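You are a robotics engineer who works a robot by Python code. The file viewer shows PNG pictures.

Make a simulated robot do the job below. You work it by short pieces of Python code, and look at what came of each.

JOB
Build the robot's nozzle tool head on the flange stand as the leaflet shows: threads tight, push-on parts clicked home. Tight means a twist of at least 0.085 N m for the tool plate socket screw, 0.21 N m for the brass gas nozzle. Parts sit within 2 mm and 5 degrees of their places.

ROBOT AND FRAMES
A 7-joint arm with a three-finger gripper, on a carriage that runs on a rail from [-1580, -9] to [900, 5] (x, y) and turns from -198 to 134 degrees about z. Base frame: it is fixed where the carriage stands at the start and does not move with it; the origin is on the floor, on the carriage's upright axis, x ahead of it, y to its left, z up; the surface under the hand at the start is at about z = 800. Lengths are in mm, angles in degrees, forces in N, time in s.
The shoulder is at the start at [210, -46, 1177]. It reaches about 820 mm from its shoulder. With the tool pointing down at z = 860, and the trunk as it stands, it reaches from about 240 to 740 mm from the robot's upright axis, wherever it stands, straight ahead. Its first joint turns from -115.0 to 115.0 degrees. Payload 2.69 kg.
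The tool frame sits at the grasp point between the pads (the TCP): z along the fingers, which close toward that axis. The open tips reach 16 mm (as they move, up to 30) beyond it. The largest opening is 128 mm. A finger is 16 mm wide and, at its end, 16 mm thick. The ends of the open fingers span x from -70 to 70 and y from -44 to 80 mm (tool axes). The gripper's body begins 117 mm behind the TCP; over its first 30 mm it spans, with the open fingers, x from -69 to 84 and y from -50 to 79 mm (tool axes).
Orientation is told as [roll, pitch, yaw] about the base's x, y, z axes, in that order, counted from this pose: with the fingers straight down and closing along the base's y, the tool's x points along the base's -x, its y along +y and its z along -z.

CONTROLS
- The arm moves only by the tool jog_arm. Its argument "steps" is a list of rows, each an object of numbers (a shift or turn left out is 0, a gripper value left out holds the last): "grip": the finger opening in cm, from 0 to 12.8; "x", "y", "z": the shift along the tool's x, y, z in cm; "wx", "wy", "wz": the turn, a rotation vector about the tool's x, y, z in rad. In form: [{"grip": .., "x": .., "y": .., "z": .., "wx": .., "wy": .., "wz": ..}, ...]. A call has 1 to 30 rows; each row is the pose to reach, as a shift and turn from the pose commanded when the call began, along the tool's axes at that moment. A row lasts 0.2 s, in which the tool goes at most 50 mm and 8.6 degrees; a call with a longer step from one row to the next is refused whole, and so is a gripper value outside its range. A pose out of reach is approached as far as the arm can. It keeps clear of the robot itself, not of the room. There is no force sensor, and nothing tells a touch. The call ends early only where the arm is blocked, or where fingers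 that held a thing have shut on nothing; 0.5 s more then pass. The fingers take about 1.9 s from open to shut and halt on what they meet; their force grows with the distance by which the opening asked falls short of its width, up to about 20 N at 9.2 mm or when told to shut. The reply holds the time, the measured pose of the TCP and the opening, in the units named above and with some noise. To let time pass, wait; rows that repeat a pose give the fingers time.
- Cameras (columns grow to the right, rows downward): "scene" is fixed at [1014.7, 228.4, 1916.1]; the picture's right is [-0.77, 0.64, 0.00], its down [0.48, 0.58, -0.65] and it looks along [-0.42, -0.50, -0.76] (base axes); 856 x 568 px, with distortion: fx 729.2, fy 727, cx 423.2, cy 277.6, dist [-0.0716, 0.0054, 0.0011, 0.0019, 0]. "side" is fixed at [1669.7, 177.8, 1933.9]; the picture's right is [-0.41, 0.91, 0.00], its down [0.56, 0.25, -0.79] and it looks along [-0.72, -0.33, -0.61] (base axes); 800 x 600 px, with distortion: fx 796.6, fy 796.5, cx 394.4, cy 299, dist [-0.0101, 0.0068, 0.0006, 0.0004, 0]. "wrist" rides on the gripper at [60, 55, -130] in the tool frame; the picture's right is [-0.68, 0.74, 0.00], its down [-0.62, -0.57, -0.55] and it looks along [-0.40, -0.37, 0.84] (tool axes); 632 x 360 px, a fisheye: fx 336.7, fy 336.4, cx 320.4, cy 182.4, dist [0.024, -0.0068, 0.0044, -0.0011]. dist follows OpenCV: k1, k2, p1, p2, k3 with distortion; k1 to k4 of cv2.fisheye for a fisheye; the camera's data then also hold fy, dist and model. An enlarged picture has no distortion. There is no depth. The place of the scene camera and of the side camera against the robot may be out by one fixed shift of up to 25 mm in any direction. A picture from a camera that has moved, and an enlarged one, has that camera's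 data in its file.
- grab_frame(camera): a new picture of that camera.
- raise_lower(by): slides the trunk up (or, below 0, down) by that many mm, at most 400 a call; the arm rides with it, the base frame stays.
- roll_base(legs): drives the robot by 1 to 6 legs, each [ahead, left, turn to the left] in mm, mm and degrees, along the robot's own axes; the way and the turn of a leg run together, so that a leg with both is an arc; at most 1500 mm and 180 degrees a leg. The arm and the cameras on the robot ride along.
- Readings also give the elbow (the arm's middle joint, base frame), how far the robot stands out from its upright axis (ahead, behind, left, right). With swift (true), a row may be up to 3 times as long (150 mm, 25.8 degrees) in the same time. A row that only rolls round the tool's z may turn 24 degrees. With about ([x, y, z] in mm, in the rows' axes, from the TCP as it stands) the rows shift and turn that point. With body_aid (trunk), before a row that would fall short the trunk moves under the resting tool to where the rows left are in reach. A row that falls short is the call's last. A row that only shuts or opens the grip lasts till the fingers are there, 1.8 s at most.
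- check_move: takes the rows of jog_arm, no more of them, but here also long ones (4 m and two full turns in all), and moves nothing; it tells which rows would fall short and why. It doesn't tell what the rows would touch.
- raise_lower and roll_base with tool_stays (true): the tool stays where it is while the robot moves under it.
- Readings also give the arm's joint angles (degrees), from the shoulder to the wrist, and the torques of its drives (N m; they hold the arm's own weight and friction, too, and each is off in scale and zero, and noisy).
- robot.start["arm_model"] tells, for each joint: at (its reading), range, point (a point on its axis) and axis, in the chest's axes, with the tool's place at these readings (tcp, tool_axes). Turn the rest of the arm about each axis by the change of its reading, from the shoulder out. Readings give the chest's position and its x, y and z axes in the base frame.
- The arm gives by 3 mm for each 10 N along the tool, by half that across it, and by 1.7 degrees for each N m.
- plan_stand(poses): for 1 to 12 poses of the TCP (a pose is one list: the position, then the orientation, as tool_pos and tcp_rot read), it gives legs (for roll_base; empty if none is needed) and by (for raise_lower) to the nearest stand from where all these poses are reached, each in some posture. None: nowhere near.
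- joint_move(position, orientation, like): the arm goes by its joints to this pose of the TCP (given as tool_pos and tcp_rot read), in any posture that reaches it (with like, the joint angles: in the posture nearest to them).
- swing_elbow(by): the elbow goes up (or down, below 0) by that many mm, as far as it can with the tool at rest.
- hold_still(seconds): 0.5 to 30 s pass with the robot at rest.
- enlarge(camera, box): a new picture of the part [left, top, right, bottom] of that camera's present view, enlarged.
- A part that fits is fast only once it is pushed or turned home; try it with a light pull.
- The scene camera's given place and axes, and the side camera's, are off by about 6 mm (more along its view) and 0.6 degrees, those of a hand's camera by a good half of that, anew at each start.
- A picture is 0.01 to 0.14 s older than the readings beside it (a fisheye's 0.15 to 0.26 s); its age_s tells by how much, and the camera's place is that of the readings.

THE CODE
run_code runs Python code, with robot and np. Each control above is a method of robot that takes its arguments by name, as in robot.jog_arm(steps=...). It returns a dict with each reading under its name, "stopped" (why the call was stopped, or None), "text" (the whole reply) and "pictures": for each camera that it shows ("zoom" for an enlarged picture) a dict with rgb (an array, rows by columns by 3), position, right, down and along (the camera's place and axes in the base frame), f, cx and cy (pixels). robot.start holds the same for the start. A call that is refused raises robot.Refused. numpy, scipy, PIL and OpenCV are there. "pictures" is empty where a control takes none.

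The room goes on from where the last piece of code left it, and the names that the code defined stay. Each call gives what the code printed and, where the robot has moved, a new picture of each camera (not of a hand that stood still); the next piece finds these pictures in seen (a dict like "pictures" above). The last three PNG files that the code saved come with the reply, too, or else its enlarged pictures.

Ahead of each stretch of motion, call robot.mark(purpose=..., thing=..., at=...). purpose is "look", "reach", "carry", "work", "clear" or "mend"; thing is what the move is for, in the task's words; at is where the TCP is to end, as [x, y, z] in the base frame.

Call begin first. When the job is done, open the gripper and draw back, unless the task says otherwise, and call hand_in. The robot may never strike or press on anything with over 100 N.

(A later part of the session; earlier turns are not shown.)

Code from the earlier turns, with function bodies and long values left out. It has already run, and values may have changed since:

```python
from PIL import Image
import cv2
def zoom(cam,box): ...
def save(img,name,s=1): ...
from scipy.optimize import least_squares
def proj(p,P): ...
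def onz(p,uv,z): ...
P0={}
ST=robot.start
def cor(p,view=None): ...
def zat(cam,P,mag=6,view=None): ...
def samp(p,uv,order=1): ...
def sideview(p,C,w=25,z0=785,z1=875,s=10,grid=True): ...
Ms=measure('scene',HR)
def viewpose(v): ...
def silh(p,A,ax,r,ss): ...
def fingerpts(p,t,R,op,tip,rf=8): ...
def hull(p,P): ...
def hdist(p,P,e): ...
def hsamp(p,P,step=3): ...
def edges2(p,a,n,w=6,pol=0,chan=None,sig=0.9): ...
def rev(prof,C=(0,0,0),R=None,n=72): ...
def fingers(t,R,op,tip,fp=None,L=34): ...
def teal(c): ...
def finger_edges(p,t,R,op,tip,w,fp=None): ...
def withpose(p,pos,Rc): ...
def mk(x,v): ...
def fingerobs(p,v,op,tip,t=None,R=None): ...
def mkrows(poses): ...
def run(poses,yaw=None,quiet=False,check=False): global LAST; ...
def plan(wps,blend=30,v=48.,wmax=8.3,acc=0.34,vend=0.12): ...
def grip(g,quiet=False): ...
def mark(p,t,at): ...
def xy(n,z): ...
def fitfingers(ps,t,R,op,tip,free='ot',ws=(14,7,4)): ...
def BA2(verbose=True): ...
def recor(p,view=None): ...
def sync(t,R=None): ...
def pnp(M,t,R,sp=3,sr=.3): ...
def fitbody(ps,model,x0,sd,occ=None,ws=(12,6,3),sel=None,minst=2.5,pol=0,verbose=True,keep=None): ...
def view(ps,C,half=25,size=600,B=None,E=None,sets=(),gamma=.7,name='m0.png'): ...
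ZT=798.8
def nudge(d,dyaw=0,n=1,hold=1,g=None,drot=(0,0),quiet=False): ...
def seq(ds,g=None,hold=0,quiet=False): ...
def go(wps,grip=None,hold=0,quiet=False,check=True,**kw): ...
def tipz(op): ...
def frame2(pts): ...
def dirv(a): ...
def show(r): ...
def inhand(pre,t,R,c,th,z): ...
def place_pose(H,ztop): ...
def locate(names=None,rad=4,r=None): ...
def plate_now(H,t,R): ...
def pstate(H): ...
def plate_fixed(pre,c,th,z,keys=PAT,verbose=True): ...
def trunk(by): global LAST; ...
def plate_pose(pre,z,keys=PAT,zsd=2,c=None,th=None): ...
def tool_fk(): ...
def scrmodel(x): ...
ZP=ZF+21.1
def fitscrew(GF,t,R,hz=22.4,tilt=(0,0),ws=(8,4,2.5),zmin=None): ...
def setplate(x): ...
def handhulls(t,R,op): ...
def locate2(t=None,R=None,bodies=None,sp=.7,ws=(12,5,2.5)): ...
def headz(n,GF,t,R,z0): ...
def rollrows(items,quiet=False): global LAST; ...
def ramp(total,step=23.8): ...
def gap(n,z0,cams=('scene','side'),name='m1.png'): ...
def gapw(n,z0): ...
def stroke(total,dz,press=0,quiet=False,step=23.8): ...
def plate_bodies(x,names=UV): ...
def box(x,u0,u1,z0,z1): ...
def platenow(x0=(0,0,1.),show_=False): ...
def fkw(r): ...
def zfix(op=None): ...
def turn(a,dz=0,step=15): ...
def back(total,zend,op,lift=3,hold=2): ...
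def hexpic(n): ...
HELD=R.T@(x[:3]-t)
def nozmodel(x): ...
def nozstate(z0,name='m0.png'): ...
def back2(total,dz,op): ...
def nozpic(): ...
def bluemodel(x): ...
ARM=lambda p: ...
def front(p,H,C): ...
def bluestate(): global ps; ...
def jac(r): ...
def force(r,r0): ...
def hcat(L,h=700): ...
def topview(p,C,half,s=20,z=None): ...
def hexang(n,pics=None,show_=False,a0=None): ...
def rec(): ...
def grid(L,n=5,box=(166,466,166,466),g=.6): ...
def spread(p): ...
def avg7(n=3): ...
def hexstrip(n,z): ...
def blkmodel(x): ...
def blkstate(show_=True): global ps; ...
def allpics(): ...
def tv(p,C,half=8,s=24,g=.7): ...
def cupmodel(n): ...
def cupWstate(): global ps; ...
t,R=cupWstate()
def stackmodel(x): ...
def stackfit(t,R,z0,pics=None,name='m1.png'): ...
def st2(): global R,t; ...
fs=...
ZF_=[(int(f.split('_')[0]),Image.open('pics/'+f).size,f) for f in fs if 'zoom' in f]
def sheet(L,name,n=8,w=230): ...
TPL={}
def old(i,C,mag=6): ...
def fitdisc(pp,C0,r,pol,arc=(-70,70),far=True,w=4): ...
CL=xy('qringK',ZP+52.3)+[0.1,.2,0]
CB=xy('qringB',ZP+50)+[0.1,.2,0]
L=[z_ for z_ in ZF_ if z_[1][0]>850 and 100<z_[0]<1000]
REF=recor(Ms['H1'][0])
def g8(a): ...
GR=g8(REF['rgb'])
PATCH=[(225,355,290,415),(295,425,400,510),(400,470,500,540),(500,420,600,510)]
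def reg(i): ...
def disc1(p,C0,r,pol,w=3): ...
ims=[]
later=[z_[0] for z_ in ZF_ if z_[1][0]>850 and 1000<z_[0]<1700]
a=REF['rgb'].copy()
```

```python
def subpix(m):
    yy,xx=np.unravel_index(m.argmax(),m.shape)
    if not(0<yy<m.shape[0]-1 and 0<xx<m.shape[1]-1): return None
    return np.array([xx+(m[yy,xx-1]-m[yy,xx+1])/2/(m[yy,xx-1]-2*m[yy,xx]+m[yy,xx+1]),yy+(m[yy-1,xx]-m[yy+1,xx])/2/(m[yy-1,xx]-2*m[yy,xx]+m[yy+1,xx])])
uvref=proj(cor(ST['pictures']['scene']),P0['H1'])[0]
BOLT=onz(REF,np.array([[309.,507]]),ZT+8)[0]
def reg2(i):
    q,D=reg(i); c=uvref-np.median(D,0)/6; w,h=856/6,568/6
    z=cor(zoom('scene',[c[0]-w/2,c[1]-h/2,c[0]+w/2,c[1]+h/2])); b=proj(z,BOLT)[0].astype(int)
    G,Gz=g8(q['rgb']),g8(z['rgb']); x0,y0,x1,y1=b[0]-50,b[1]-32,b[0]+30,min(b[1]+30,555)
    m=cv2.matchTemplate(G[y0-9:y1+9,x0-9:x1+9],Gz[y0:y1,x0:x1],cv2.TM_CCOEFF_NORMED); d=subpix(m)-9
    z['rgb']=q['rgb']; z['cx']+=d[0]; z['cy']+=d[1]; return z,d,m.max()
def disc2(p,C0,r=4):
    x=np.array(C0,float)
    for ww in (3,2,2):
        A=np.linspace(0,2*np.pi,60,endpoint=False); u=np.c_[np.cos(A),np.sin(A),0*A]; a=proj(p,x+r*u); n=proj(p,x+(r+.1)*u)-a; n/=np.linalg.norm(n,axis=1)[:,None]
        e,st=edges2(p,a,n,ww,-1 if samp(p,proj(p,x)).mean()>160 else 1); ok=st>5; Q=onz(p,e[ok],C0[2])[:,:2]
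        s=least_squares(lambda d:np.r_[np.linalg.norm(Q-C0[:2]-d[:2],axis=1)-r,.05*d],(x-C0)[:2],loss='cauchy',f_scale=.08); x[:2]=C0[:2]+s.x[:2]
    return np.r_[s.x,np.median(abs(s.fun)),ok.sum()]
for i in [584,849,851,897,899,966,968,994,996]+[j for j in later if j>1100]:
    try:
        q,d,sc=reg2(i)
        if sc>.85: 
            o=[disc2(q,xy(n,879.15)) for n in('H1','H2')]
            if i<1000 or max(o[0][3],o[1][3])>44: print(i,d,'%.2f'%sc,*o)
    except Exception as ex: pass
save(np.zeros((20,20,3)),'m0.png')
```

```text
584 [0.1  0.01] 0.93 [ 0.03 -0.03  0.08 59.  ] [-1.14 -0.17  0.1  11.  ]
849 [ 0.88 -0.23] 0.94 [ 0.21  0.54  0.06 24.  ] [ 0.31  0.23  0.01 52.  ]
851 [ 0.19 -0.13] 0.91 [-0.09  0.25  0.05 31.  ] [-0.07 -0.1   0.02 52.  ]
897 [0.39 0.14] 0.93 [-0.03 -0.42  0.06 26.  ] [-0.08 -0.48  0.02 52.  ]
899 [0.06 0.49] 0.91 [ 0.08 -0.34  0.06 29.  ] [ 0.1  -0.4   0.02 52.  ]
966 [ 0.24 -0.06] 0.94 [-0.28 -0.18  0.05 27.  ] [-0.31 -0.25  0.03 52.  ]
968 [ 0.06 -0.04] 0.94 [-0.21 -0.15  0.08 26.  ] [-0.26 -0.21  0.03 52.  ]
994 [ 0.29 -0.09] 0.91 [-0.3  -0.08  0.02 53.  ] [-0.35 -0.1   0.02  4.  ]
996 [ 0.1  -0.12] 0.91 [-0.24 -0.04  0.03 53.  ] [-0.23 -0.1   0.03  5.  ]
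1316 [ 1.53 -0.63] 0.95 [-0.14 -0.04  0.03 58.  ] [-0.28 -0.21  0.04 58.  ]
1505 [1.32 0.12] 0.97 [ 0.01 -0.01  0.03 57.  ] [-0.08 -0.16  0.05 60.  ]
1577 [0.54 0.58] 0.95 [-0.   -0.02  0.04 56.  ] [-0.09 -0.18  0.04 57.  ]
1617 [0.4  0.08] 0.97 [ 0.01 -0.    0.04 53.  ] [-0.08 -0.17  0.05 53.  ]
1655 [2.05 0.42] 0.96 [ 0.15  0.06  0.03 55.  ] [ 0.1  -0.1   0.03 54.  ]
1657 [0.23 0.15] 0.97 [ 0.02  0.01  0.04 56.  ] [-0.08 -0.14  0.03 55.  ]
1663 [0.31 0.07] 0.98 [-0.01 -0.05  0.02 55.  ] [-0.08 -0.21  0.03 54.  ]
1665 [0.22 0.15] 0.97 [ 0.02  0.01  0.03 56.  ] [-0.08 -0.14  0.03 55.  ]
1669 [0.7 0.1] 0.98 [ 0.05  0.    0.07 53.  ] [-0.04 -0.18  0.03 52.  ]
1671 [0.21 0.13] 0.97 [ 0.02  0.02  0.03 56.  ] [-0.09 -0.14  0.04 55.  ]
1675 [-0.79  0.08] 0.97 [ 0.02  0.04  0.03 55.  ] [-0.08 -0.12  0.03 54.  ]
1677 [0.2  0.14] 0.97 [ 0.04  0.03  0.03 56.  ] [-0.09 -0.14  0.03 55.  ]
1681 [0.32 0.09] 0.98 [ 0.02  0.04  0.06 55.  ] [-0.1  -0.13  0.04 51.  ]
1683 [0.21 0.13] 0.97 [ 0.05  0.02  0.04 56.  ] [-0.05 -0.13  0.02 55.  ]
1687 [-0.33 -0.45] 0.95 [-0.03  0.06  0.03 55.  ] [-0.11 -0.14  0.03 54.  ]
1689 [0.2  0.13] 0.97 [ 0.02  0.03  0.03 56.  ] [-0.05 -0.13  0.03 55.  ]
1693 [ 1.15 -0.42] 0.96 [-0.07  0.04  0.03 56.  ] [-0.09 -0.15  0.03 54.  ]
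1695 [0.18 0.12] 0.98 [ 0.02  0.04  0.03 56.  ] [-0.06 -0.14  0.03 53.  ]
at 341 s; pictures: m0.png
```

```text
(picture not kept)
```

```python
r=grip(44)
def lens():
    pp=[zat(c,xy('qringK',930),6,'now') for c in ('scene','side')]; o=fitdisc(pp,CL,6.7,1,arc=(-80,80))
    # transverse and along-view offsets, scene only, are the well-determined ones
    print('lens',o[0]-[-.65,-.45,-.175],o[1:], 'scene only',fitdisc(pp[:1],CL,6.7,1,arc=(-80,80))[0]-LREF); return pp
LREF=np.mean([fitdisc(old(i,xy('qringK',930))[:1],CL,6.7,1,arc=(-80,80))[0] for i in (2271,2310,2349,2456)],0)
for i in (2231,2271,2310,2349,2456): print(i,fitdisc(old(i,xy('qringK',930))[:1],CL,6.7,1,arc=(-80,80))[0]-LREF)
for i in (2028,2048,2068): print(i,fitdisc(old(i,xy('qringK',908))[:1],CL,6.7,1,arc=(-80,80))[0]-LREF)
for i in (2093,2134,2176): print(i,fitdisc(old(i,xy('qringB',915))[:1],CL,6.7,1,arc=(-80,80))[0]-LREF)
pp=lens(); pp=lens(); F=st2()
```

```text
t 342.2 fk [ 285.59 -458.1   958.75] [  0.23   0.11 -89.81] rd [285.4, -458.9, 959.6] open 43.3 stopped None
   q [34.5, 77.8, 42.8, 92.4, -13.7, 52.5, -51.7] tq [0.26, 0.26, -10.55, -4.19, 0.06, 0.1, -0.01] chest z 1191.9 [230.0, -120.0]
   cmd [ 285.05 -457.4   960.8 ] err [ 0.35 -1.5  -1.2 ]
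2231 [-0.39  0.65  0.57]
2271 [-0.02  0.02 -0.01]
2310 [ 0.02 -0.02  0.01]
2349 [ 0.03 -0.02  0.02]
2456 [-0.03  0.02 -0.02]
2028 [ 0.   -0.04 -0.17]
2048 [ 0.02 -0.03 -0.15]
2068 [-0.01 -0.09 -0.17]
2093 [-0.97 -0.74 -0.87]
2134 [-0.13 -0.07 -0.22]
2176 [-0.75 -0.58 -0.76]
lens [-6.54 -6.48 -7.68] (np.float64(0.09134753948300744), [50, 20]) scene only [ 0.21 -0.3   1.04]
lens [-6.53 -6.48 -7.68] (np.float64(0.09677216701535318), [50, 20]) scene only [ 0.21 -0.3   1.04]
loc [ 285.54 -458.84  959.58] [  0.23   0.11 -89.59] d [-0.04 -0.75  0.83 -0.    0.01  0.23] med 0.032 [('qS1', 59), ('qS2', 49), ('qringK', 147)]
over shoulder -0.27393024237578345
F [0.07 0.18 0.34] off [ 1.09 -0.99] height 1.297768622759918 z err -1.2239302423757863
at 342 s; pictures: scene, wrist, side, m0.png
```

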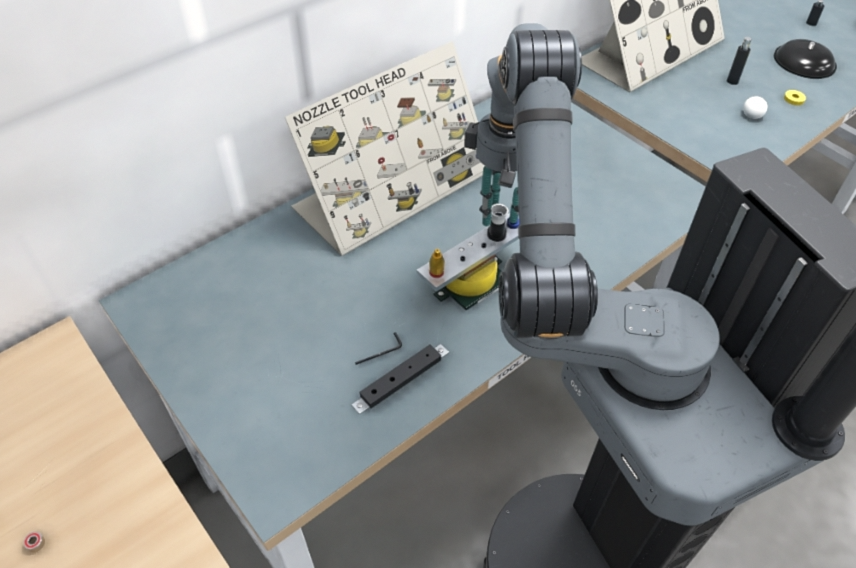

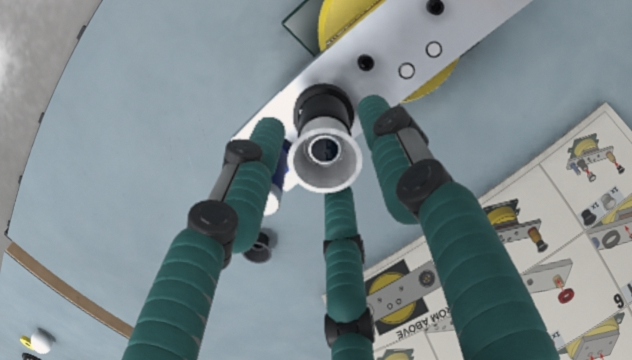

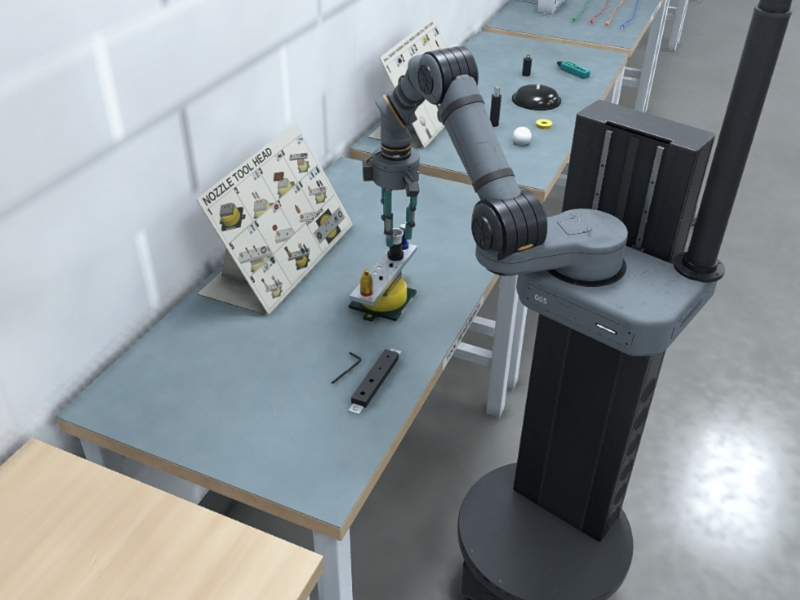

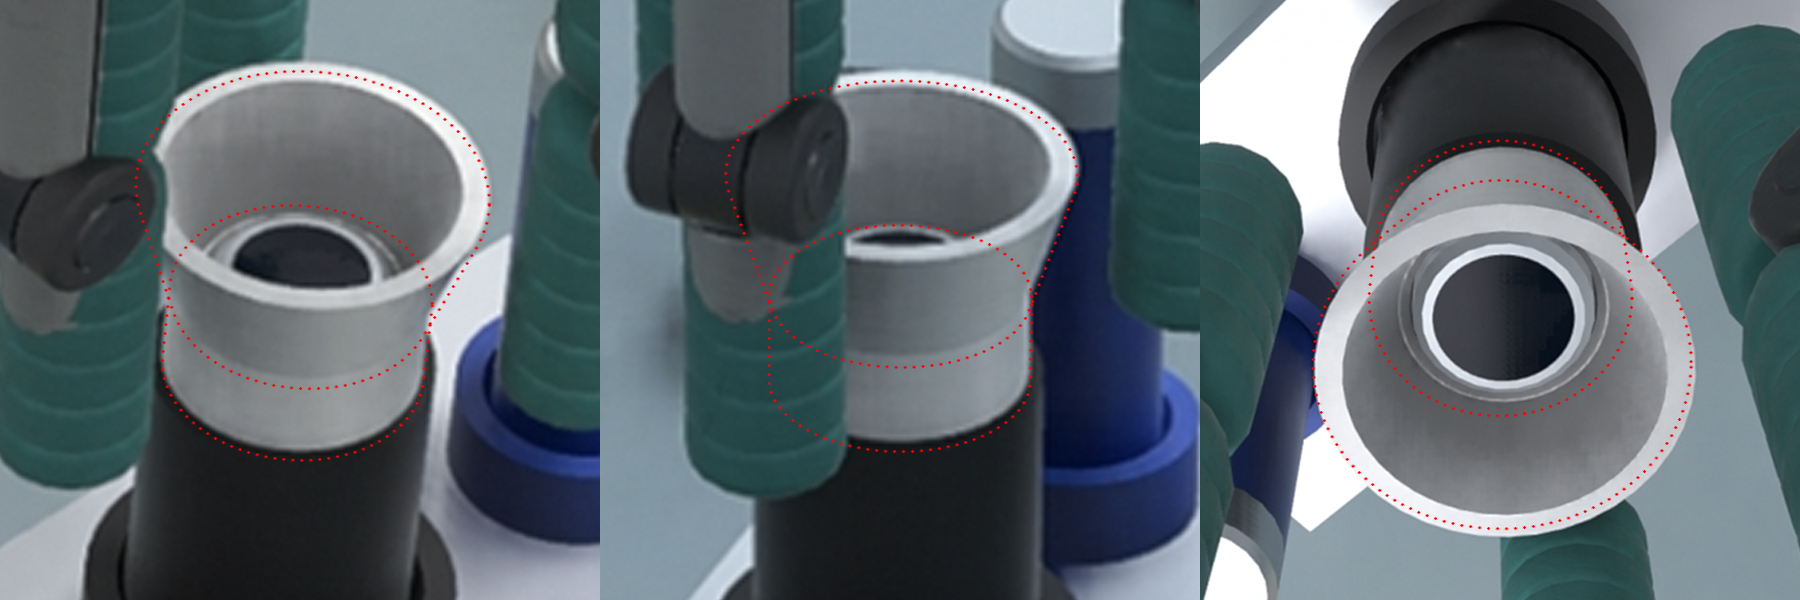

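```python
r=seq([(-.6,.55,0)],hold=2); F=st2()
```

```text
t 342.9 fk [ 283.66 -457.99  958.97] [  0.1   -0.02 -89.76] rd [284.2, -457.6, 959.1] open 43.3 stopped None
   q [34.6, 77.9, 42.7, 92.4, -13.7, 52.4, -51.9] tq [-0.1, 0.2, -10.35, -4.0, 0.01, 0.07, 0.05] chest z 1191.9 [230.0, -120.0]
   cmd [ 284.45 -456.85  960.8 ] err [-0.25 -0.75 -1.7 ]
loc [ 284.61 -457.82  959.54] [  0.11  -0.02 -89.64] d [ 0.95  0.17  0.57  0.   -0.01  0.12] med 0.045 [('qS1', 59), ('qS2', 50), ('qringK', 134)]
over shoulder -0.3092544339327077
F [ 0.09  0.12 -0.29] off [0.16 0.03] height 1.2624444312029937 z err -1.2592544339327105
at 343 s; pictures: scene, wrist, side, m0.png
```

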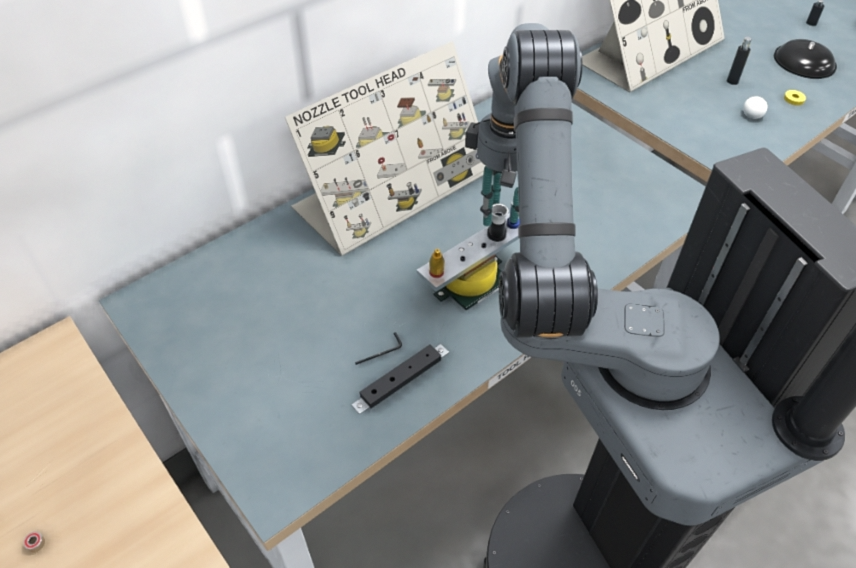

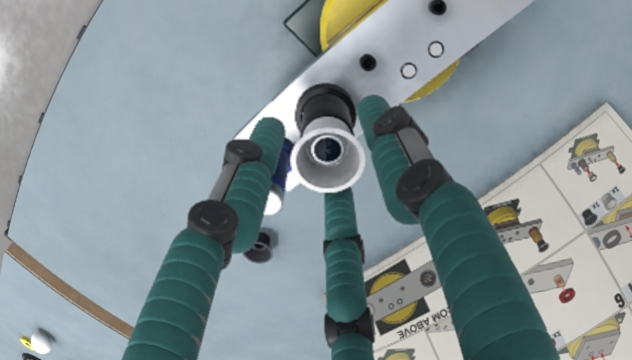

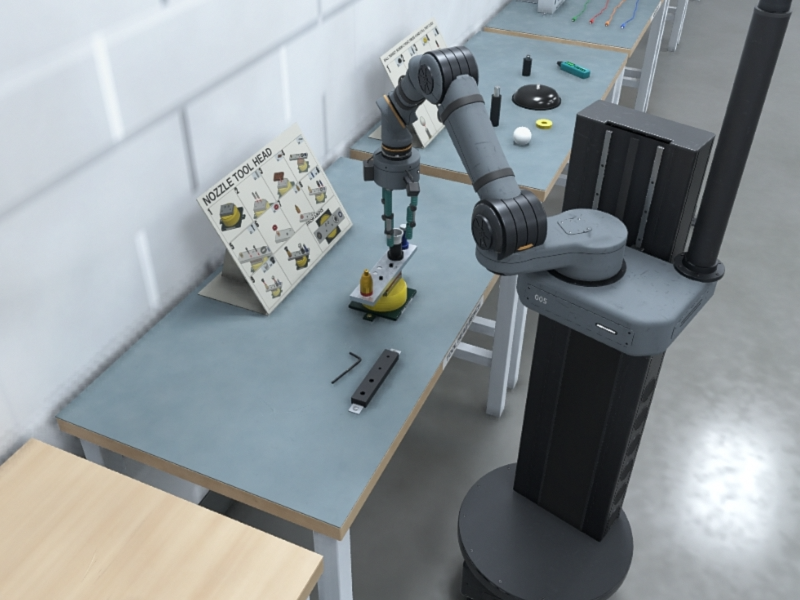

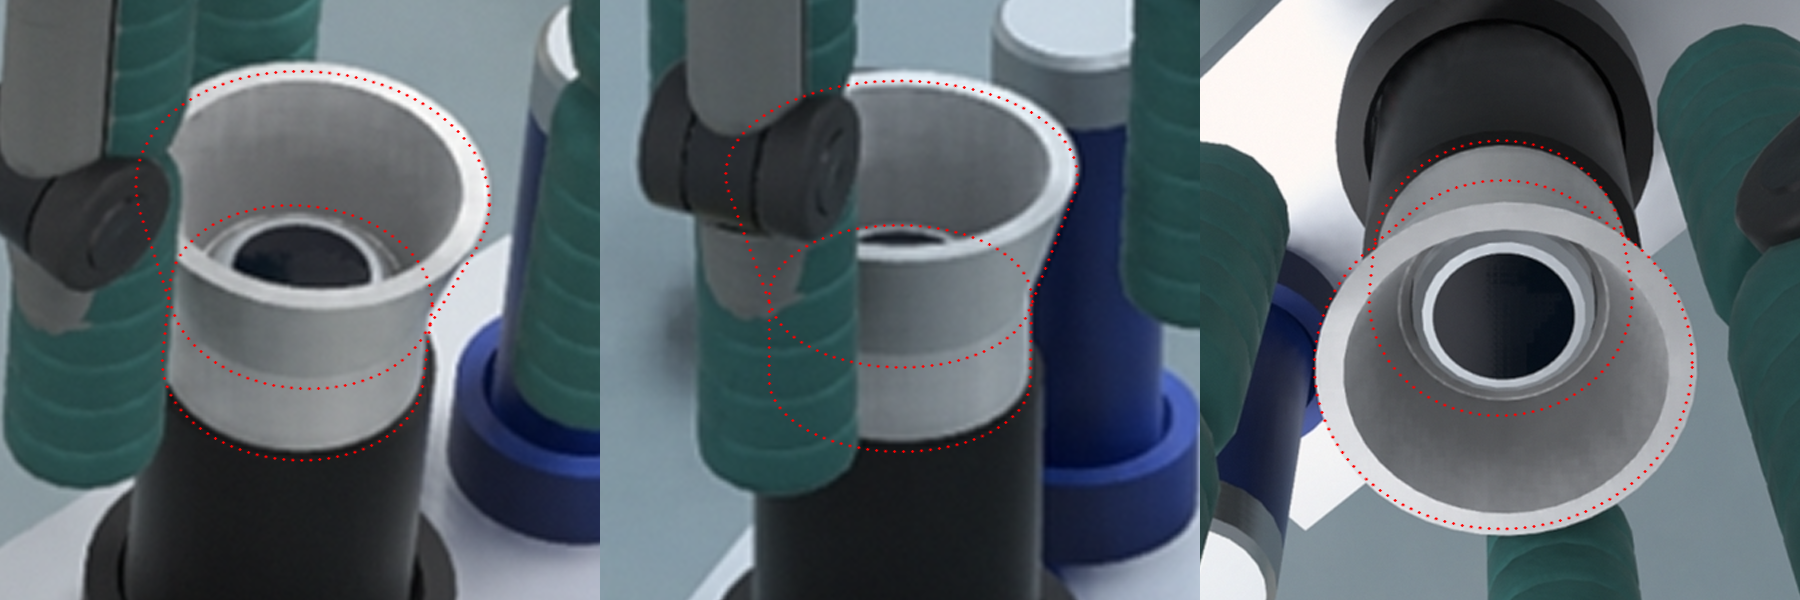

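```python
grip(0,quiet=True)
r=seq([(0,0,-1.8),(0,0,-3.8),(0,0,-5.2)],hold=2); F=st2(); pp=lens(); ZS=t[2]
```

```text
t 344.8 fk [ 283.3  -457.93  958.6 ] [  0.17  -0.06 -89.85] rd [284.8, -457.4, 958.8] open 33.0 stopped None
   q [34.6, 78.0, 43.0, 92.4, -13.5, 52.1, -51.9] tq [0.68, 0.6, -7.82, -2.8, -0.51, -0.24, 0.1] chest z 1193.3 [230.0, -120.0]
   cmd [ 284.45 -456.85  955.6 ] err [ 0.35 -0.55  3.2 ]
loc [ 284.27 -457.75  958.56] [  0.17  -0.06 -89.6 ] d [ 0.97  0.18 -0.04  0.    0.01  0.26] med 0.039 [('qS1', 60), ('qS2', 49), ('qringK', 115)]
over shoulder -1.2872437287435758
F [-1.92  0.84 -7.11] off [-0.18  0.1 ] height 0.2844551363921255 z err 2.962756271256467
lens [-0.03  0.02 -0.02] (np.float64(0.053708199239067334), [50, 18]) scene only [-0.04  0.02 -0.03]
at 345 s; pictures: scene, wrist, side, m0.png
```

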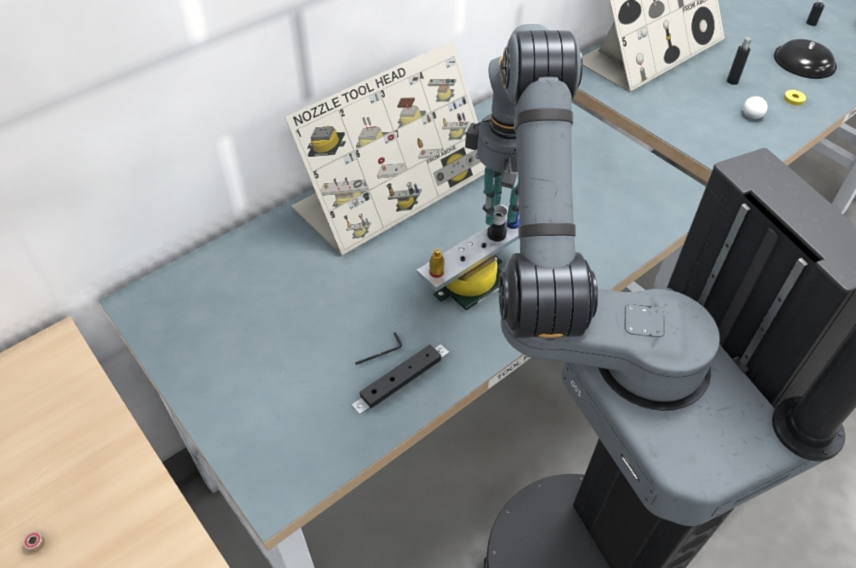

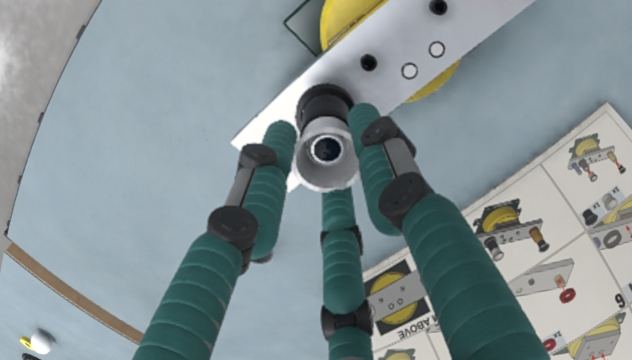

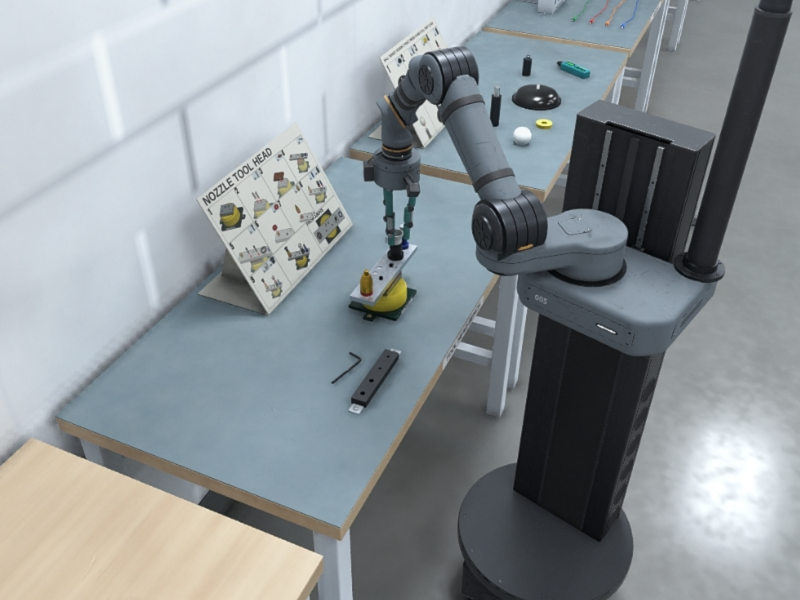

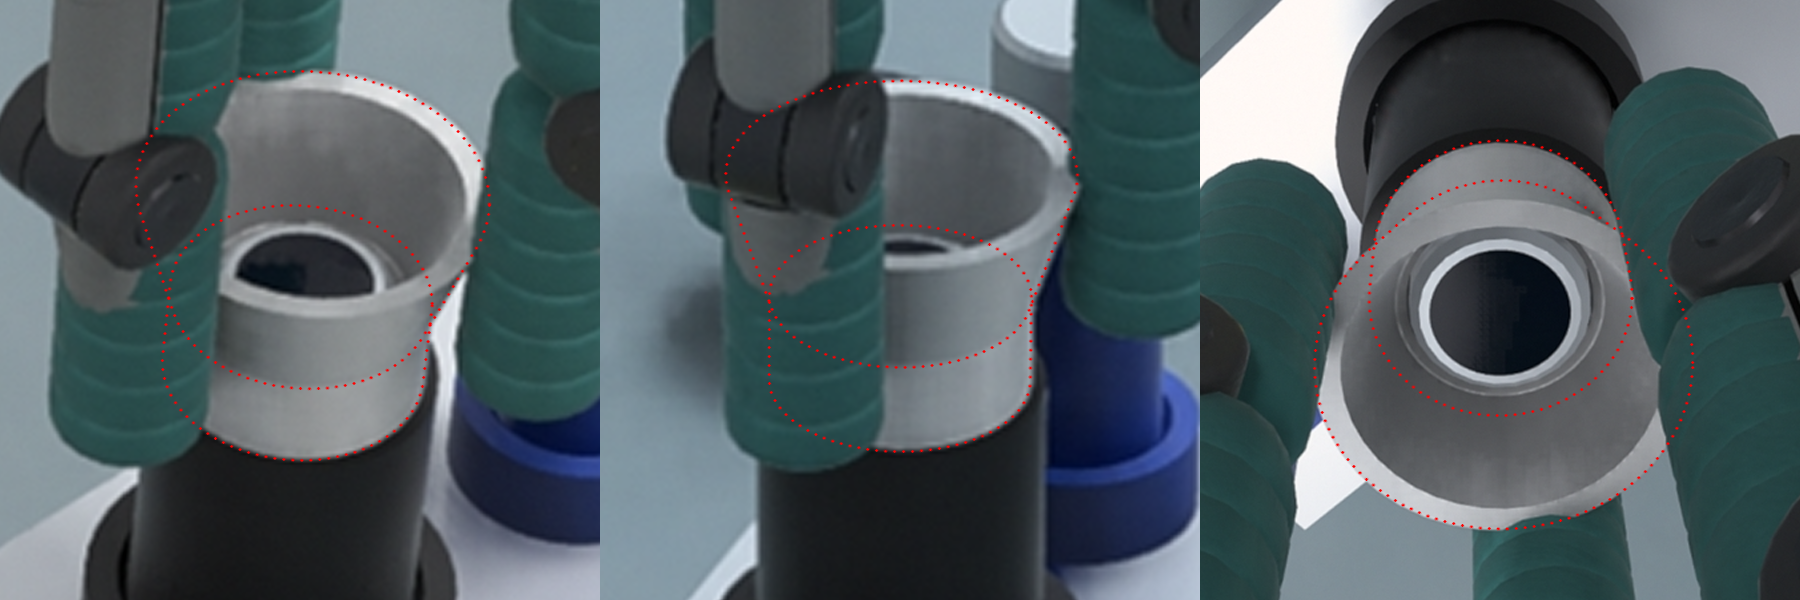

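```python
r=seq([(.1,0,2),(.1,0,3.4),(.1,0,4.0)],hold=1); F=st2(); pp=lens()
for k in range(2):
    if np.hypot(*F[:2])<.9 and F[2]<1.2 and t[2]-ZS<.3:
        r=seq([(0,0,.5)],hold=2); F=st2(); pp=lens()
```

```text
t 345.7 fk [ 283.36 -457.36  957.9 ] [  0.14  -0.   -89.94] rd [284.8, -457.5, 958.8] open 33.0 stopped None
   q [34.6, 78.0, 42.8, 92.5, -13.6, 52.2, -51.8] tq [0.26, 0.08, -9.91, -4.3, -0.12, 0.08, -0.01] chest z 1191.4 [230.0, -120.0]
   cmd [ 284.55 -456.85  959.6 ] err [ 0.25 -0.65 -0.8 ]
loc [ 284.32 -457.75  958.53] [  0.15  -0.01 -89.65] d [ 0.96 -0.39  0.63 -0.   -0.    0.29] med 0.044 [('qS1', 59), ('qS2', 51), ('qringK', 115)]
over shoulder -1.3177452180968174
F [-0.28  0.31 -0.89] off [-0.13  0.1 ] height -0.030501489353241595 z err -1.0677452180967748
lens [-0.03  0.01 -0.02] (np.float64(0.05754903082649676), [50, 18]) scene only [-0.02  0.02 -0.01]
t 347.0 fk [ 283.72 -457.54  957.84] [  0.1    0.05 -89.76] rd [284.8, -457.5, 958.8] open 33.0 stopped None
   q [34.6, 77.9, 42.8, 92.5, -13.7, 52.2, -51.8] tq [-0.03, 0.12, -12.28, -4.72, 0.02, 0.17, 0.06] chest z 1191.4 [230.0, -120.0]
   cmd [ 284.55 -456.85  960.1 ] err [ 0.25 -0.65 -1.3 ]
loc [ 284.39 -457.81  958.59] [  0.1    0.05 -89.64] d [ 0.66 -0.27  0.75 -0.   -0.    0.12] med 0.038 [('qS1', 58), ('qS2', 47), ('qringK', 116)]
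over shoulder -1.2589252256195067
F [0.34 0.44 4.62] off [-0.06  0.04] height 0.02831850312406914 z err -1.508925225619464
lens [-0.01 -0.02 -0.02] (np.float64(0.05977278980627876), [50, 18]) scene only [0.02 0.   0.02]
at 347 s; pictures: scene, wrist, side, m0.png
```

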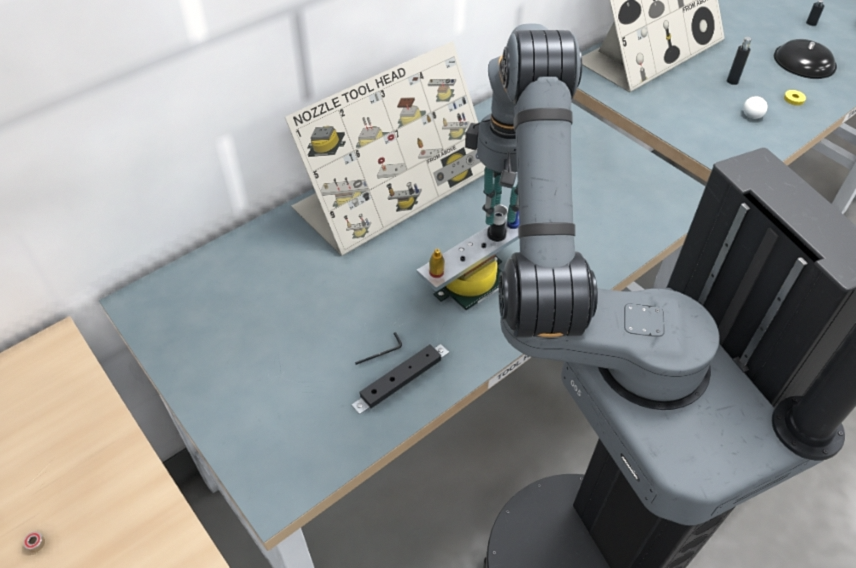

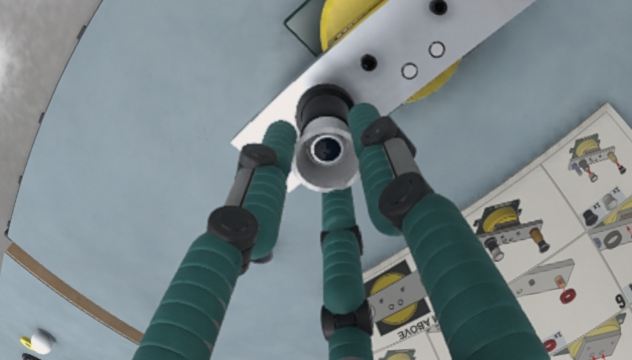

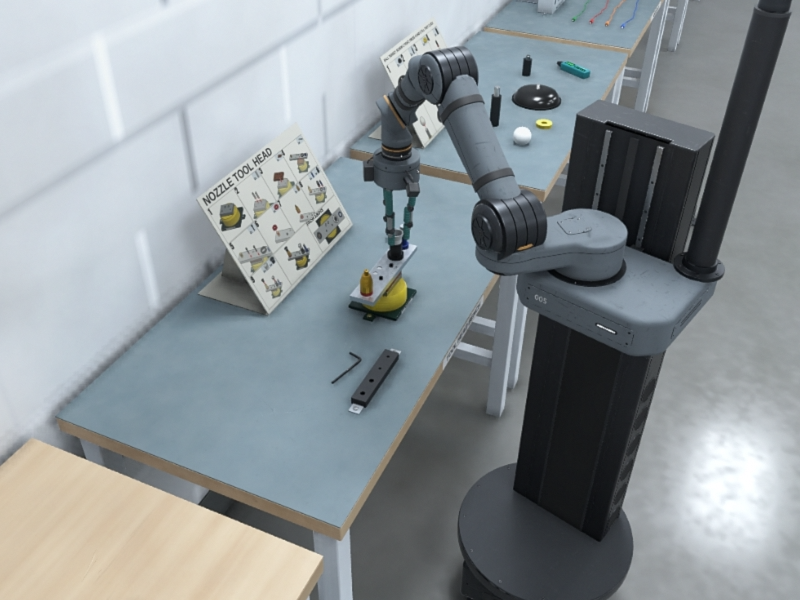

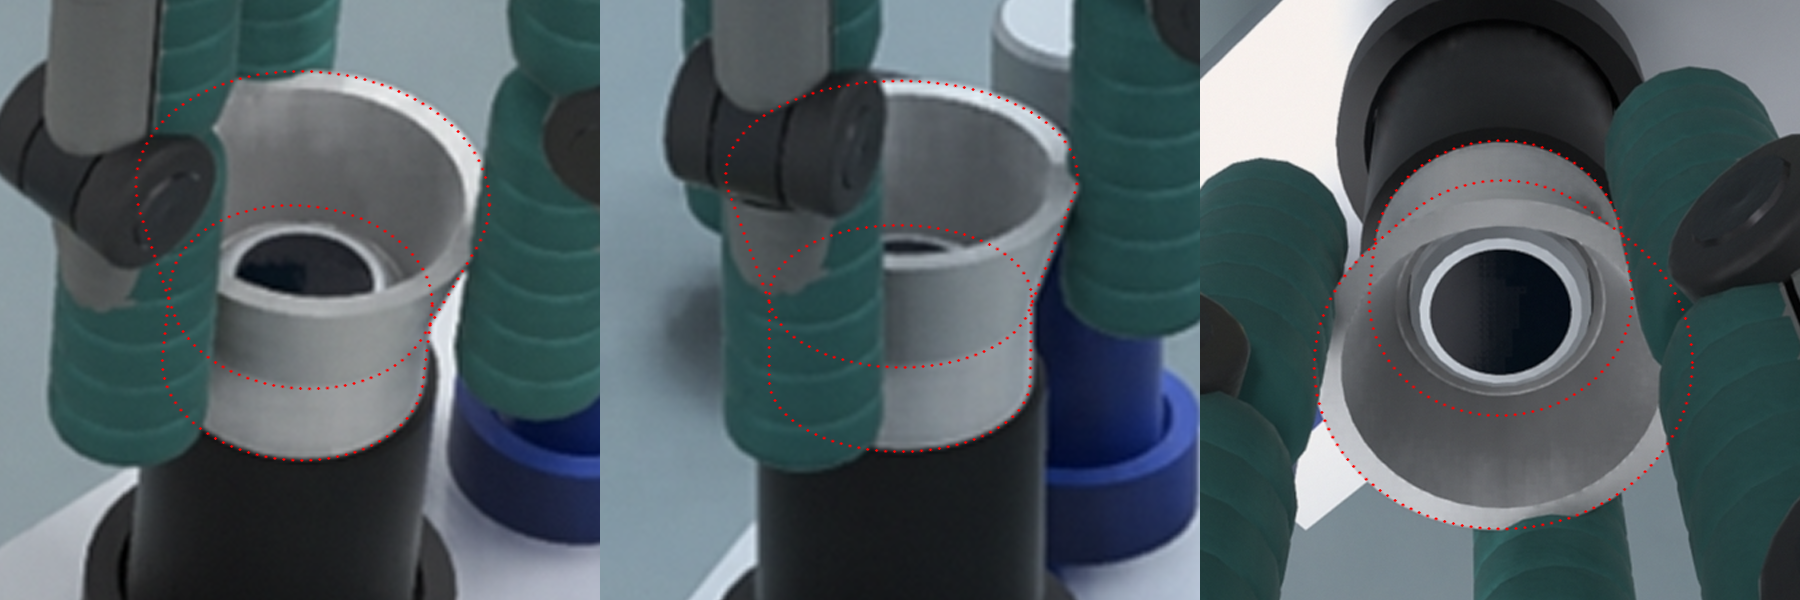

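```python
mark('clear','white cup (push-on part)',xy('qringK',990))
r=grip(45); F=st2(); pp=lens()
ims=[]
for i in (312,347,381,415,450,584,668):
    q,d,sc=reg2(i); print(i,d,sc)
    a=sideview(q,P0['H1'],w=20,z0=845,z1=900,s=11); cv2.putText(a,str(i),(200,16),0,.6,(255,0,0),2); ims.append(a)
ims.append(ims[0]*0)
save(np.vstack([np.hstack(ims[:4]),np.hstack(ims[4:])]),'m1.png')
print([f for f in fs if f.endswith('_scene.png')][:26]); print(HELD)
```

```text
t 348.4 fk [ 283.13 -457.17  958.19] [  0.09   0.03 -89.86] rd [284.8, -457.5, 959.3] open 44.8 stopped None
   q [34.6, 78.0, 42.8, 92.5, -13.7, 52.2, -51.8] tq [-0.28, 0.14, -10.32, -4.05, 0.1, 0.01, 0.02] chest z 1191.5 [230.0, -120.0]
   cmd [ 284.55 -456.85  960.1 ] err [ 0.25 -0.65 -0.8 ]
loc [ 284.36 -457.76  960.12] [  0.1    0.03 -89.68] d [ 1.22 -0.59  1.93 -0.01 -0.01  0.19] med 0.042 [('qS1', 58), ('qS2', 50), ('qringK', 142)]
over shoulder 0.2659880662420875
F [ 0.2  -0.37 -0.59] off [-0.09  0.09] height 1.5532317949856633 z err 0.015988066242130117
lens [-3.98 -3.6  -5.17] (np.float64(0.10028685249262281), [50, 20]) scene only [-0.05  0.01 -0.08]
312 [ 0.24 -0.03] 0.9135511
347 [ 0.34 -0.07] 0.9239648
381 [ 0.34 -0.06] 0.9242809
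415 [-0.21 -0.59] 0.91103673
450 [0.67 0.25] 0.924443
584 [0.1  0.01] 0.92549515
668 [ 0.56 -0.09] 0.9162169
['000_scene.png', '001_scene.png', '073_scene.png', '082_scene.png', '195_scene.png', '280_scene.png', '316_scene.png', '351_scene.png', '419_scene.png', '454_scene.png', '485_scene.png', '524_scene.png', '588_scene.png', '615_scene.png', '672_scene.png', '699_scene.png', '714_scene.png', '749_scene.png', '771_scene.png', '805_scene.png', '827_scene.png', '853_scene.png', '875_scene.png', '901_scene.png', '923_scene.png', '970_scene.png']
[-0.11 -0.22 31.36]
at 348 s; pictures: scene, wrist, side, m0.png, m1.png
```

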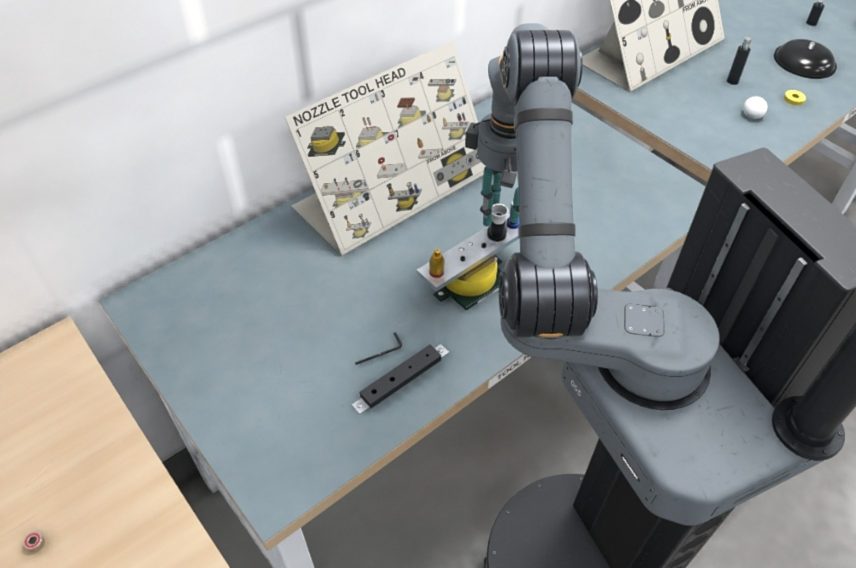

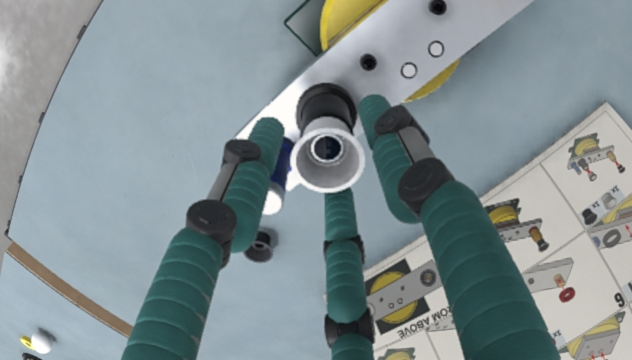

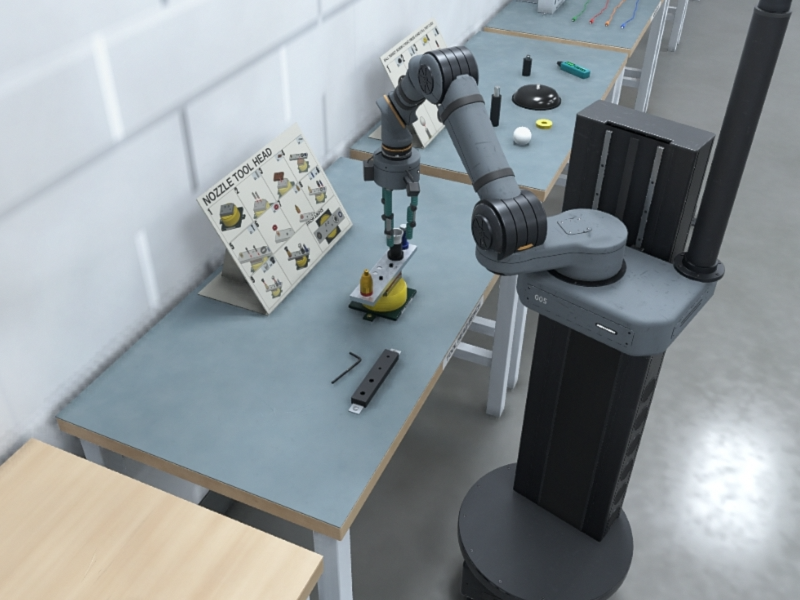

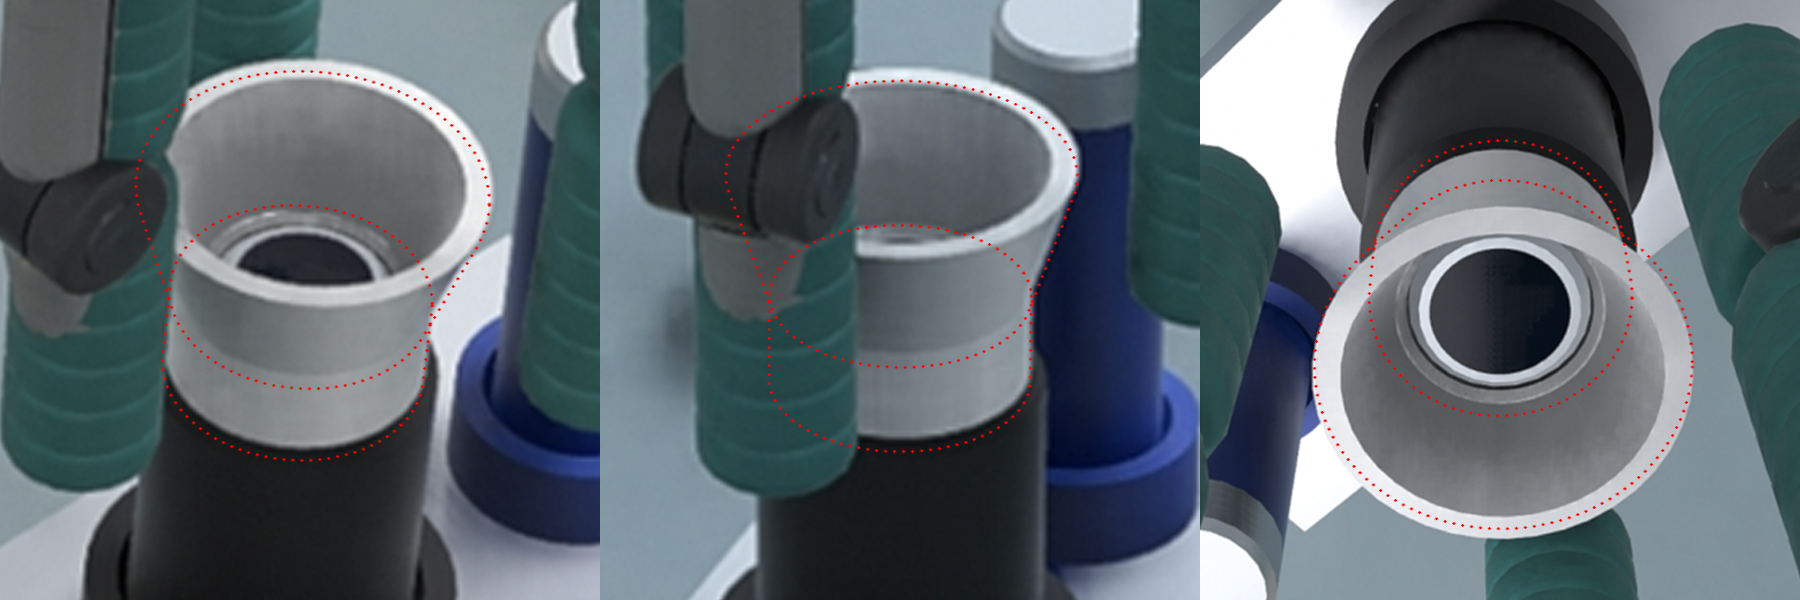

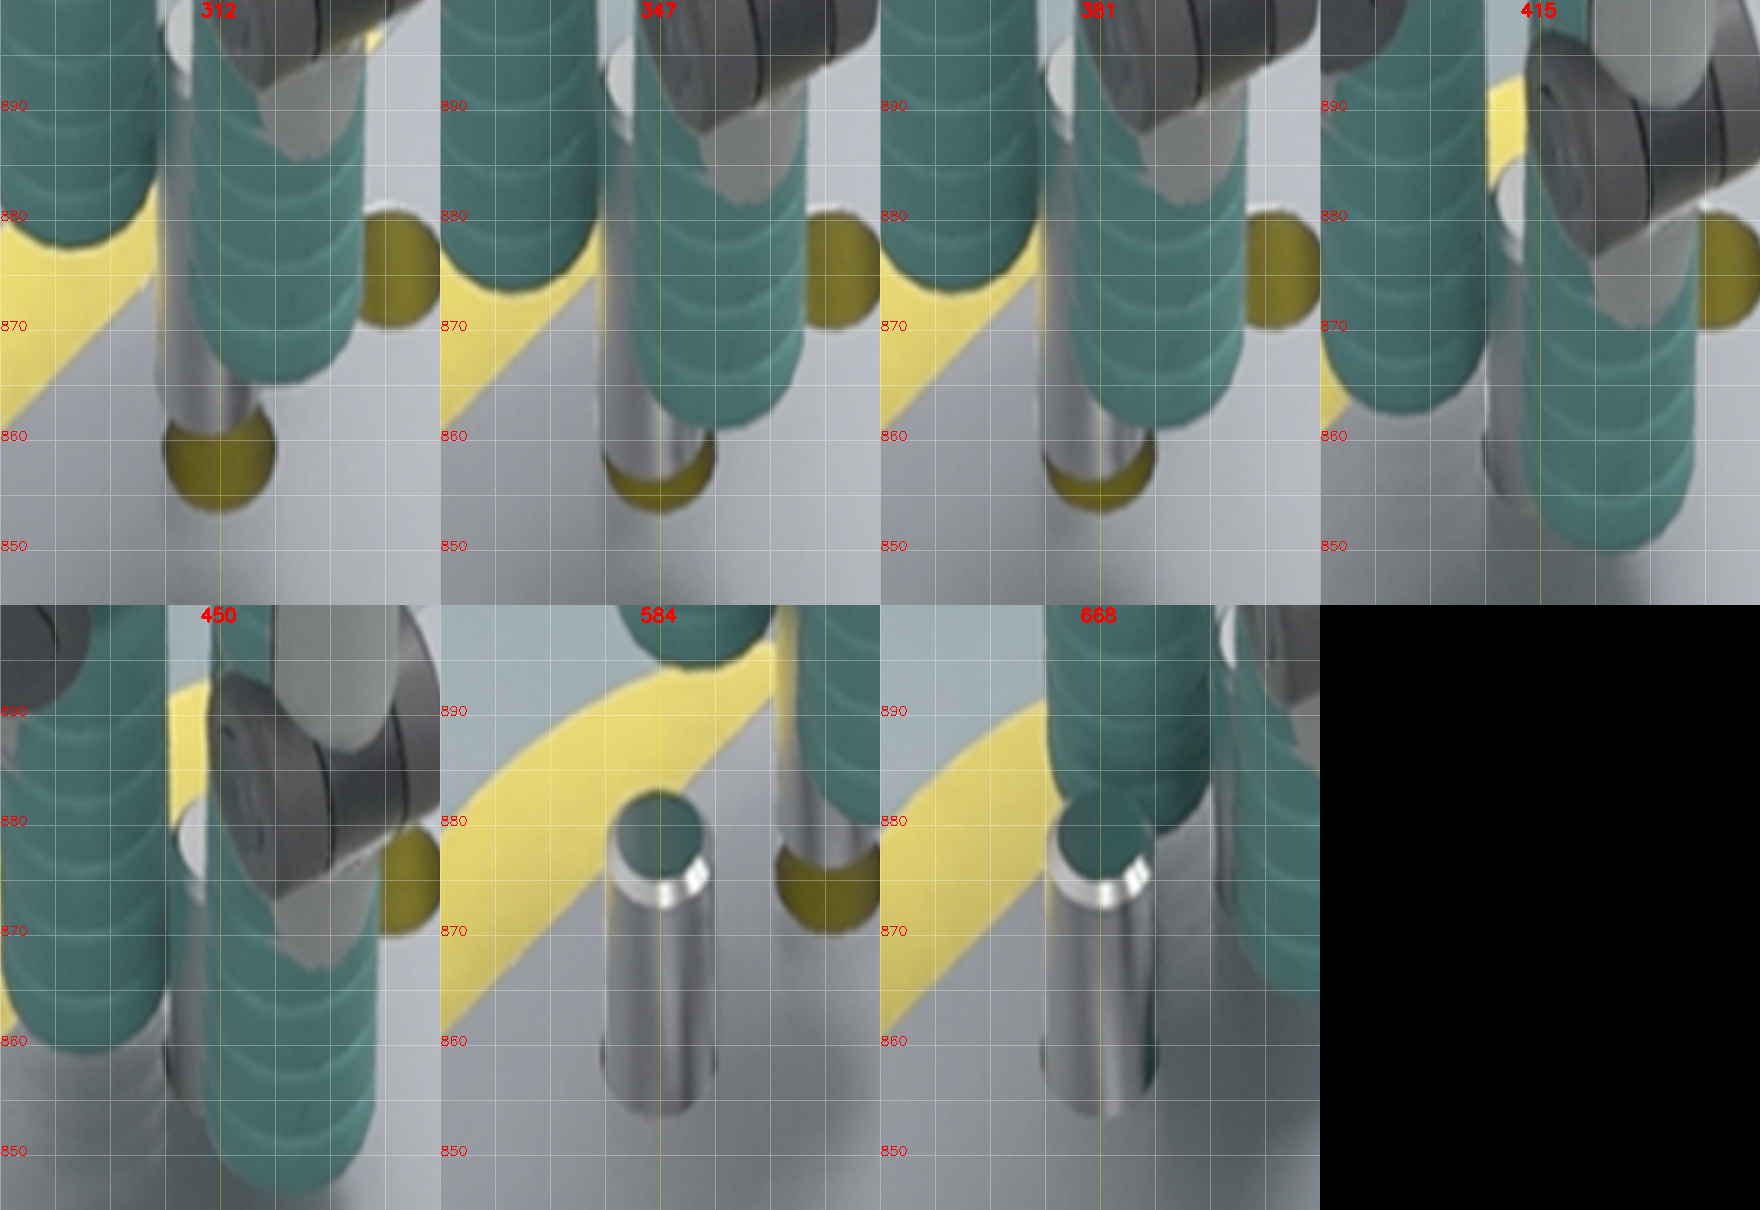

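```python
mark('mend','white cup (push-on part)',xy('qringK',958.6))
grip(0,quiet=True)
r=seq([(.1,0,-1.8),(.1,0,-3.5),(.1,0,-4.3)],hold=2); F=st2(); pp=lens()
```

```text
t 350.3 fk [ 283.76 -458.95  957.7 ] [ -0.01  -0.13 -89.68] rd [283.3, -457.1, 957.5] open 32.4 stopped None
   q [34.5, 77.9, 43.0, 92.4, -13.6, 51.9, -51.7] tq [0.36, 0.0, -8.5, -3.41, -0.09, -0.07, 0.03] chest z 1192.7 [230.0, -120.0]
   cmd [ 284.65 -456.85  955.8 ] err [-1.35 -0.25  1.7 ]
loc [ 284.53 -457.71  957.8 ] [ -0.    -0.12 -89.64] d [ 0.77  1.24  0.11  0.   -0.    0.05] med 0.041 [('qS1', 59), ('qS2', 47), ('qringK', 115)]
over shoulder -2.0460375987733386
F [-0.53 -0.15 -5.05] off [0.08 0.14] height -0.7587938700297627 z err 2.0039624012266586
lens [0.02 0.03 0.01] (np.float64(0.05705014343255854), [50, 17]) scene only [-0.03 -0.01 -0.05]
at 350 s; pictures: scene, wrist, side, m0.png
```

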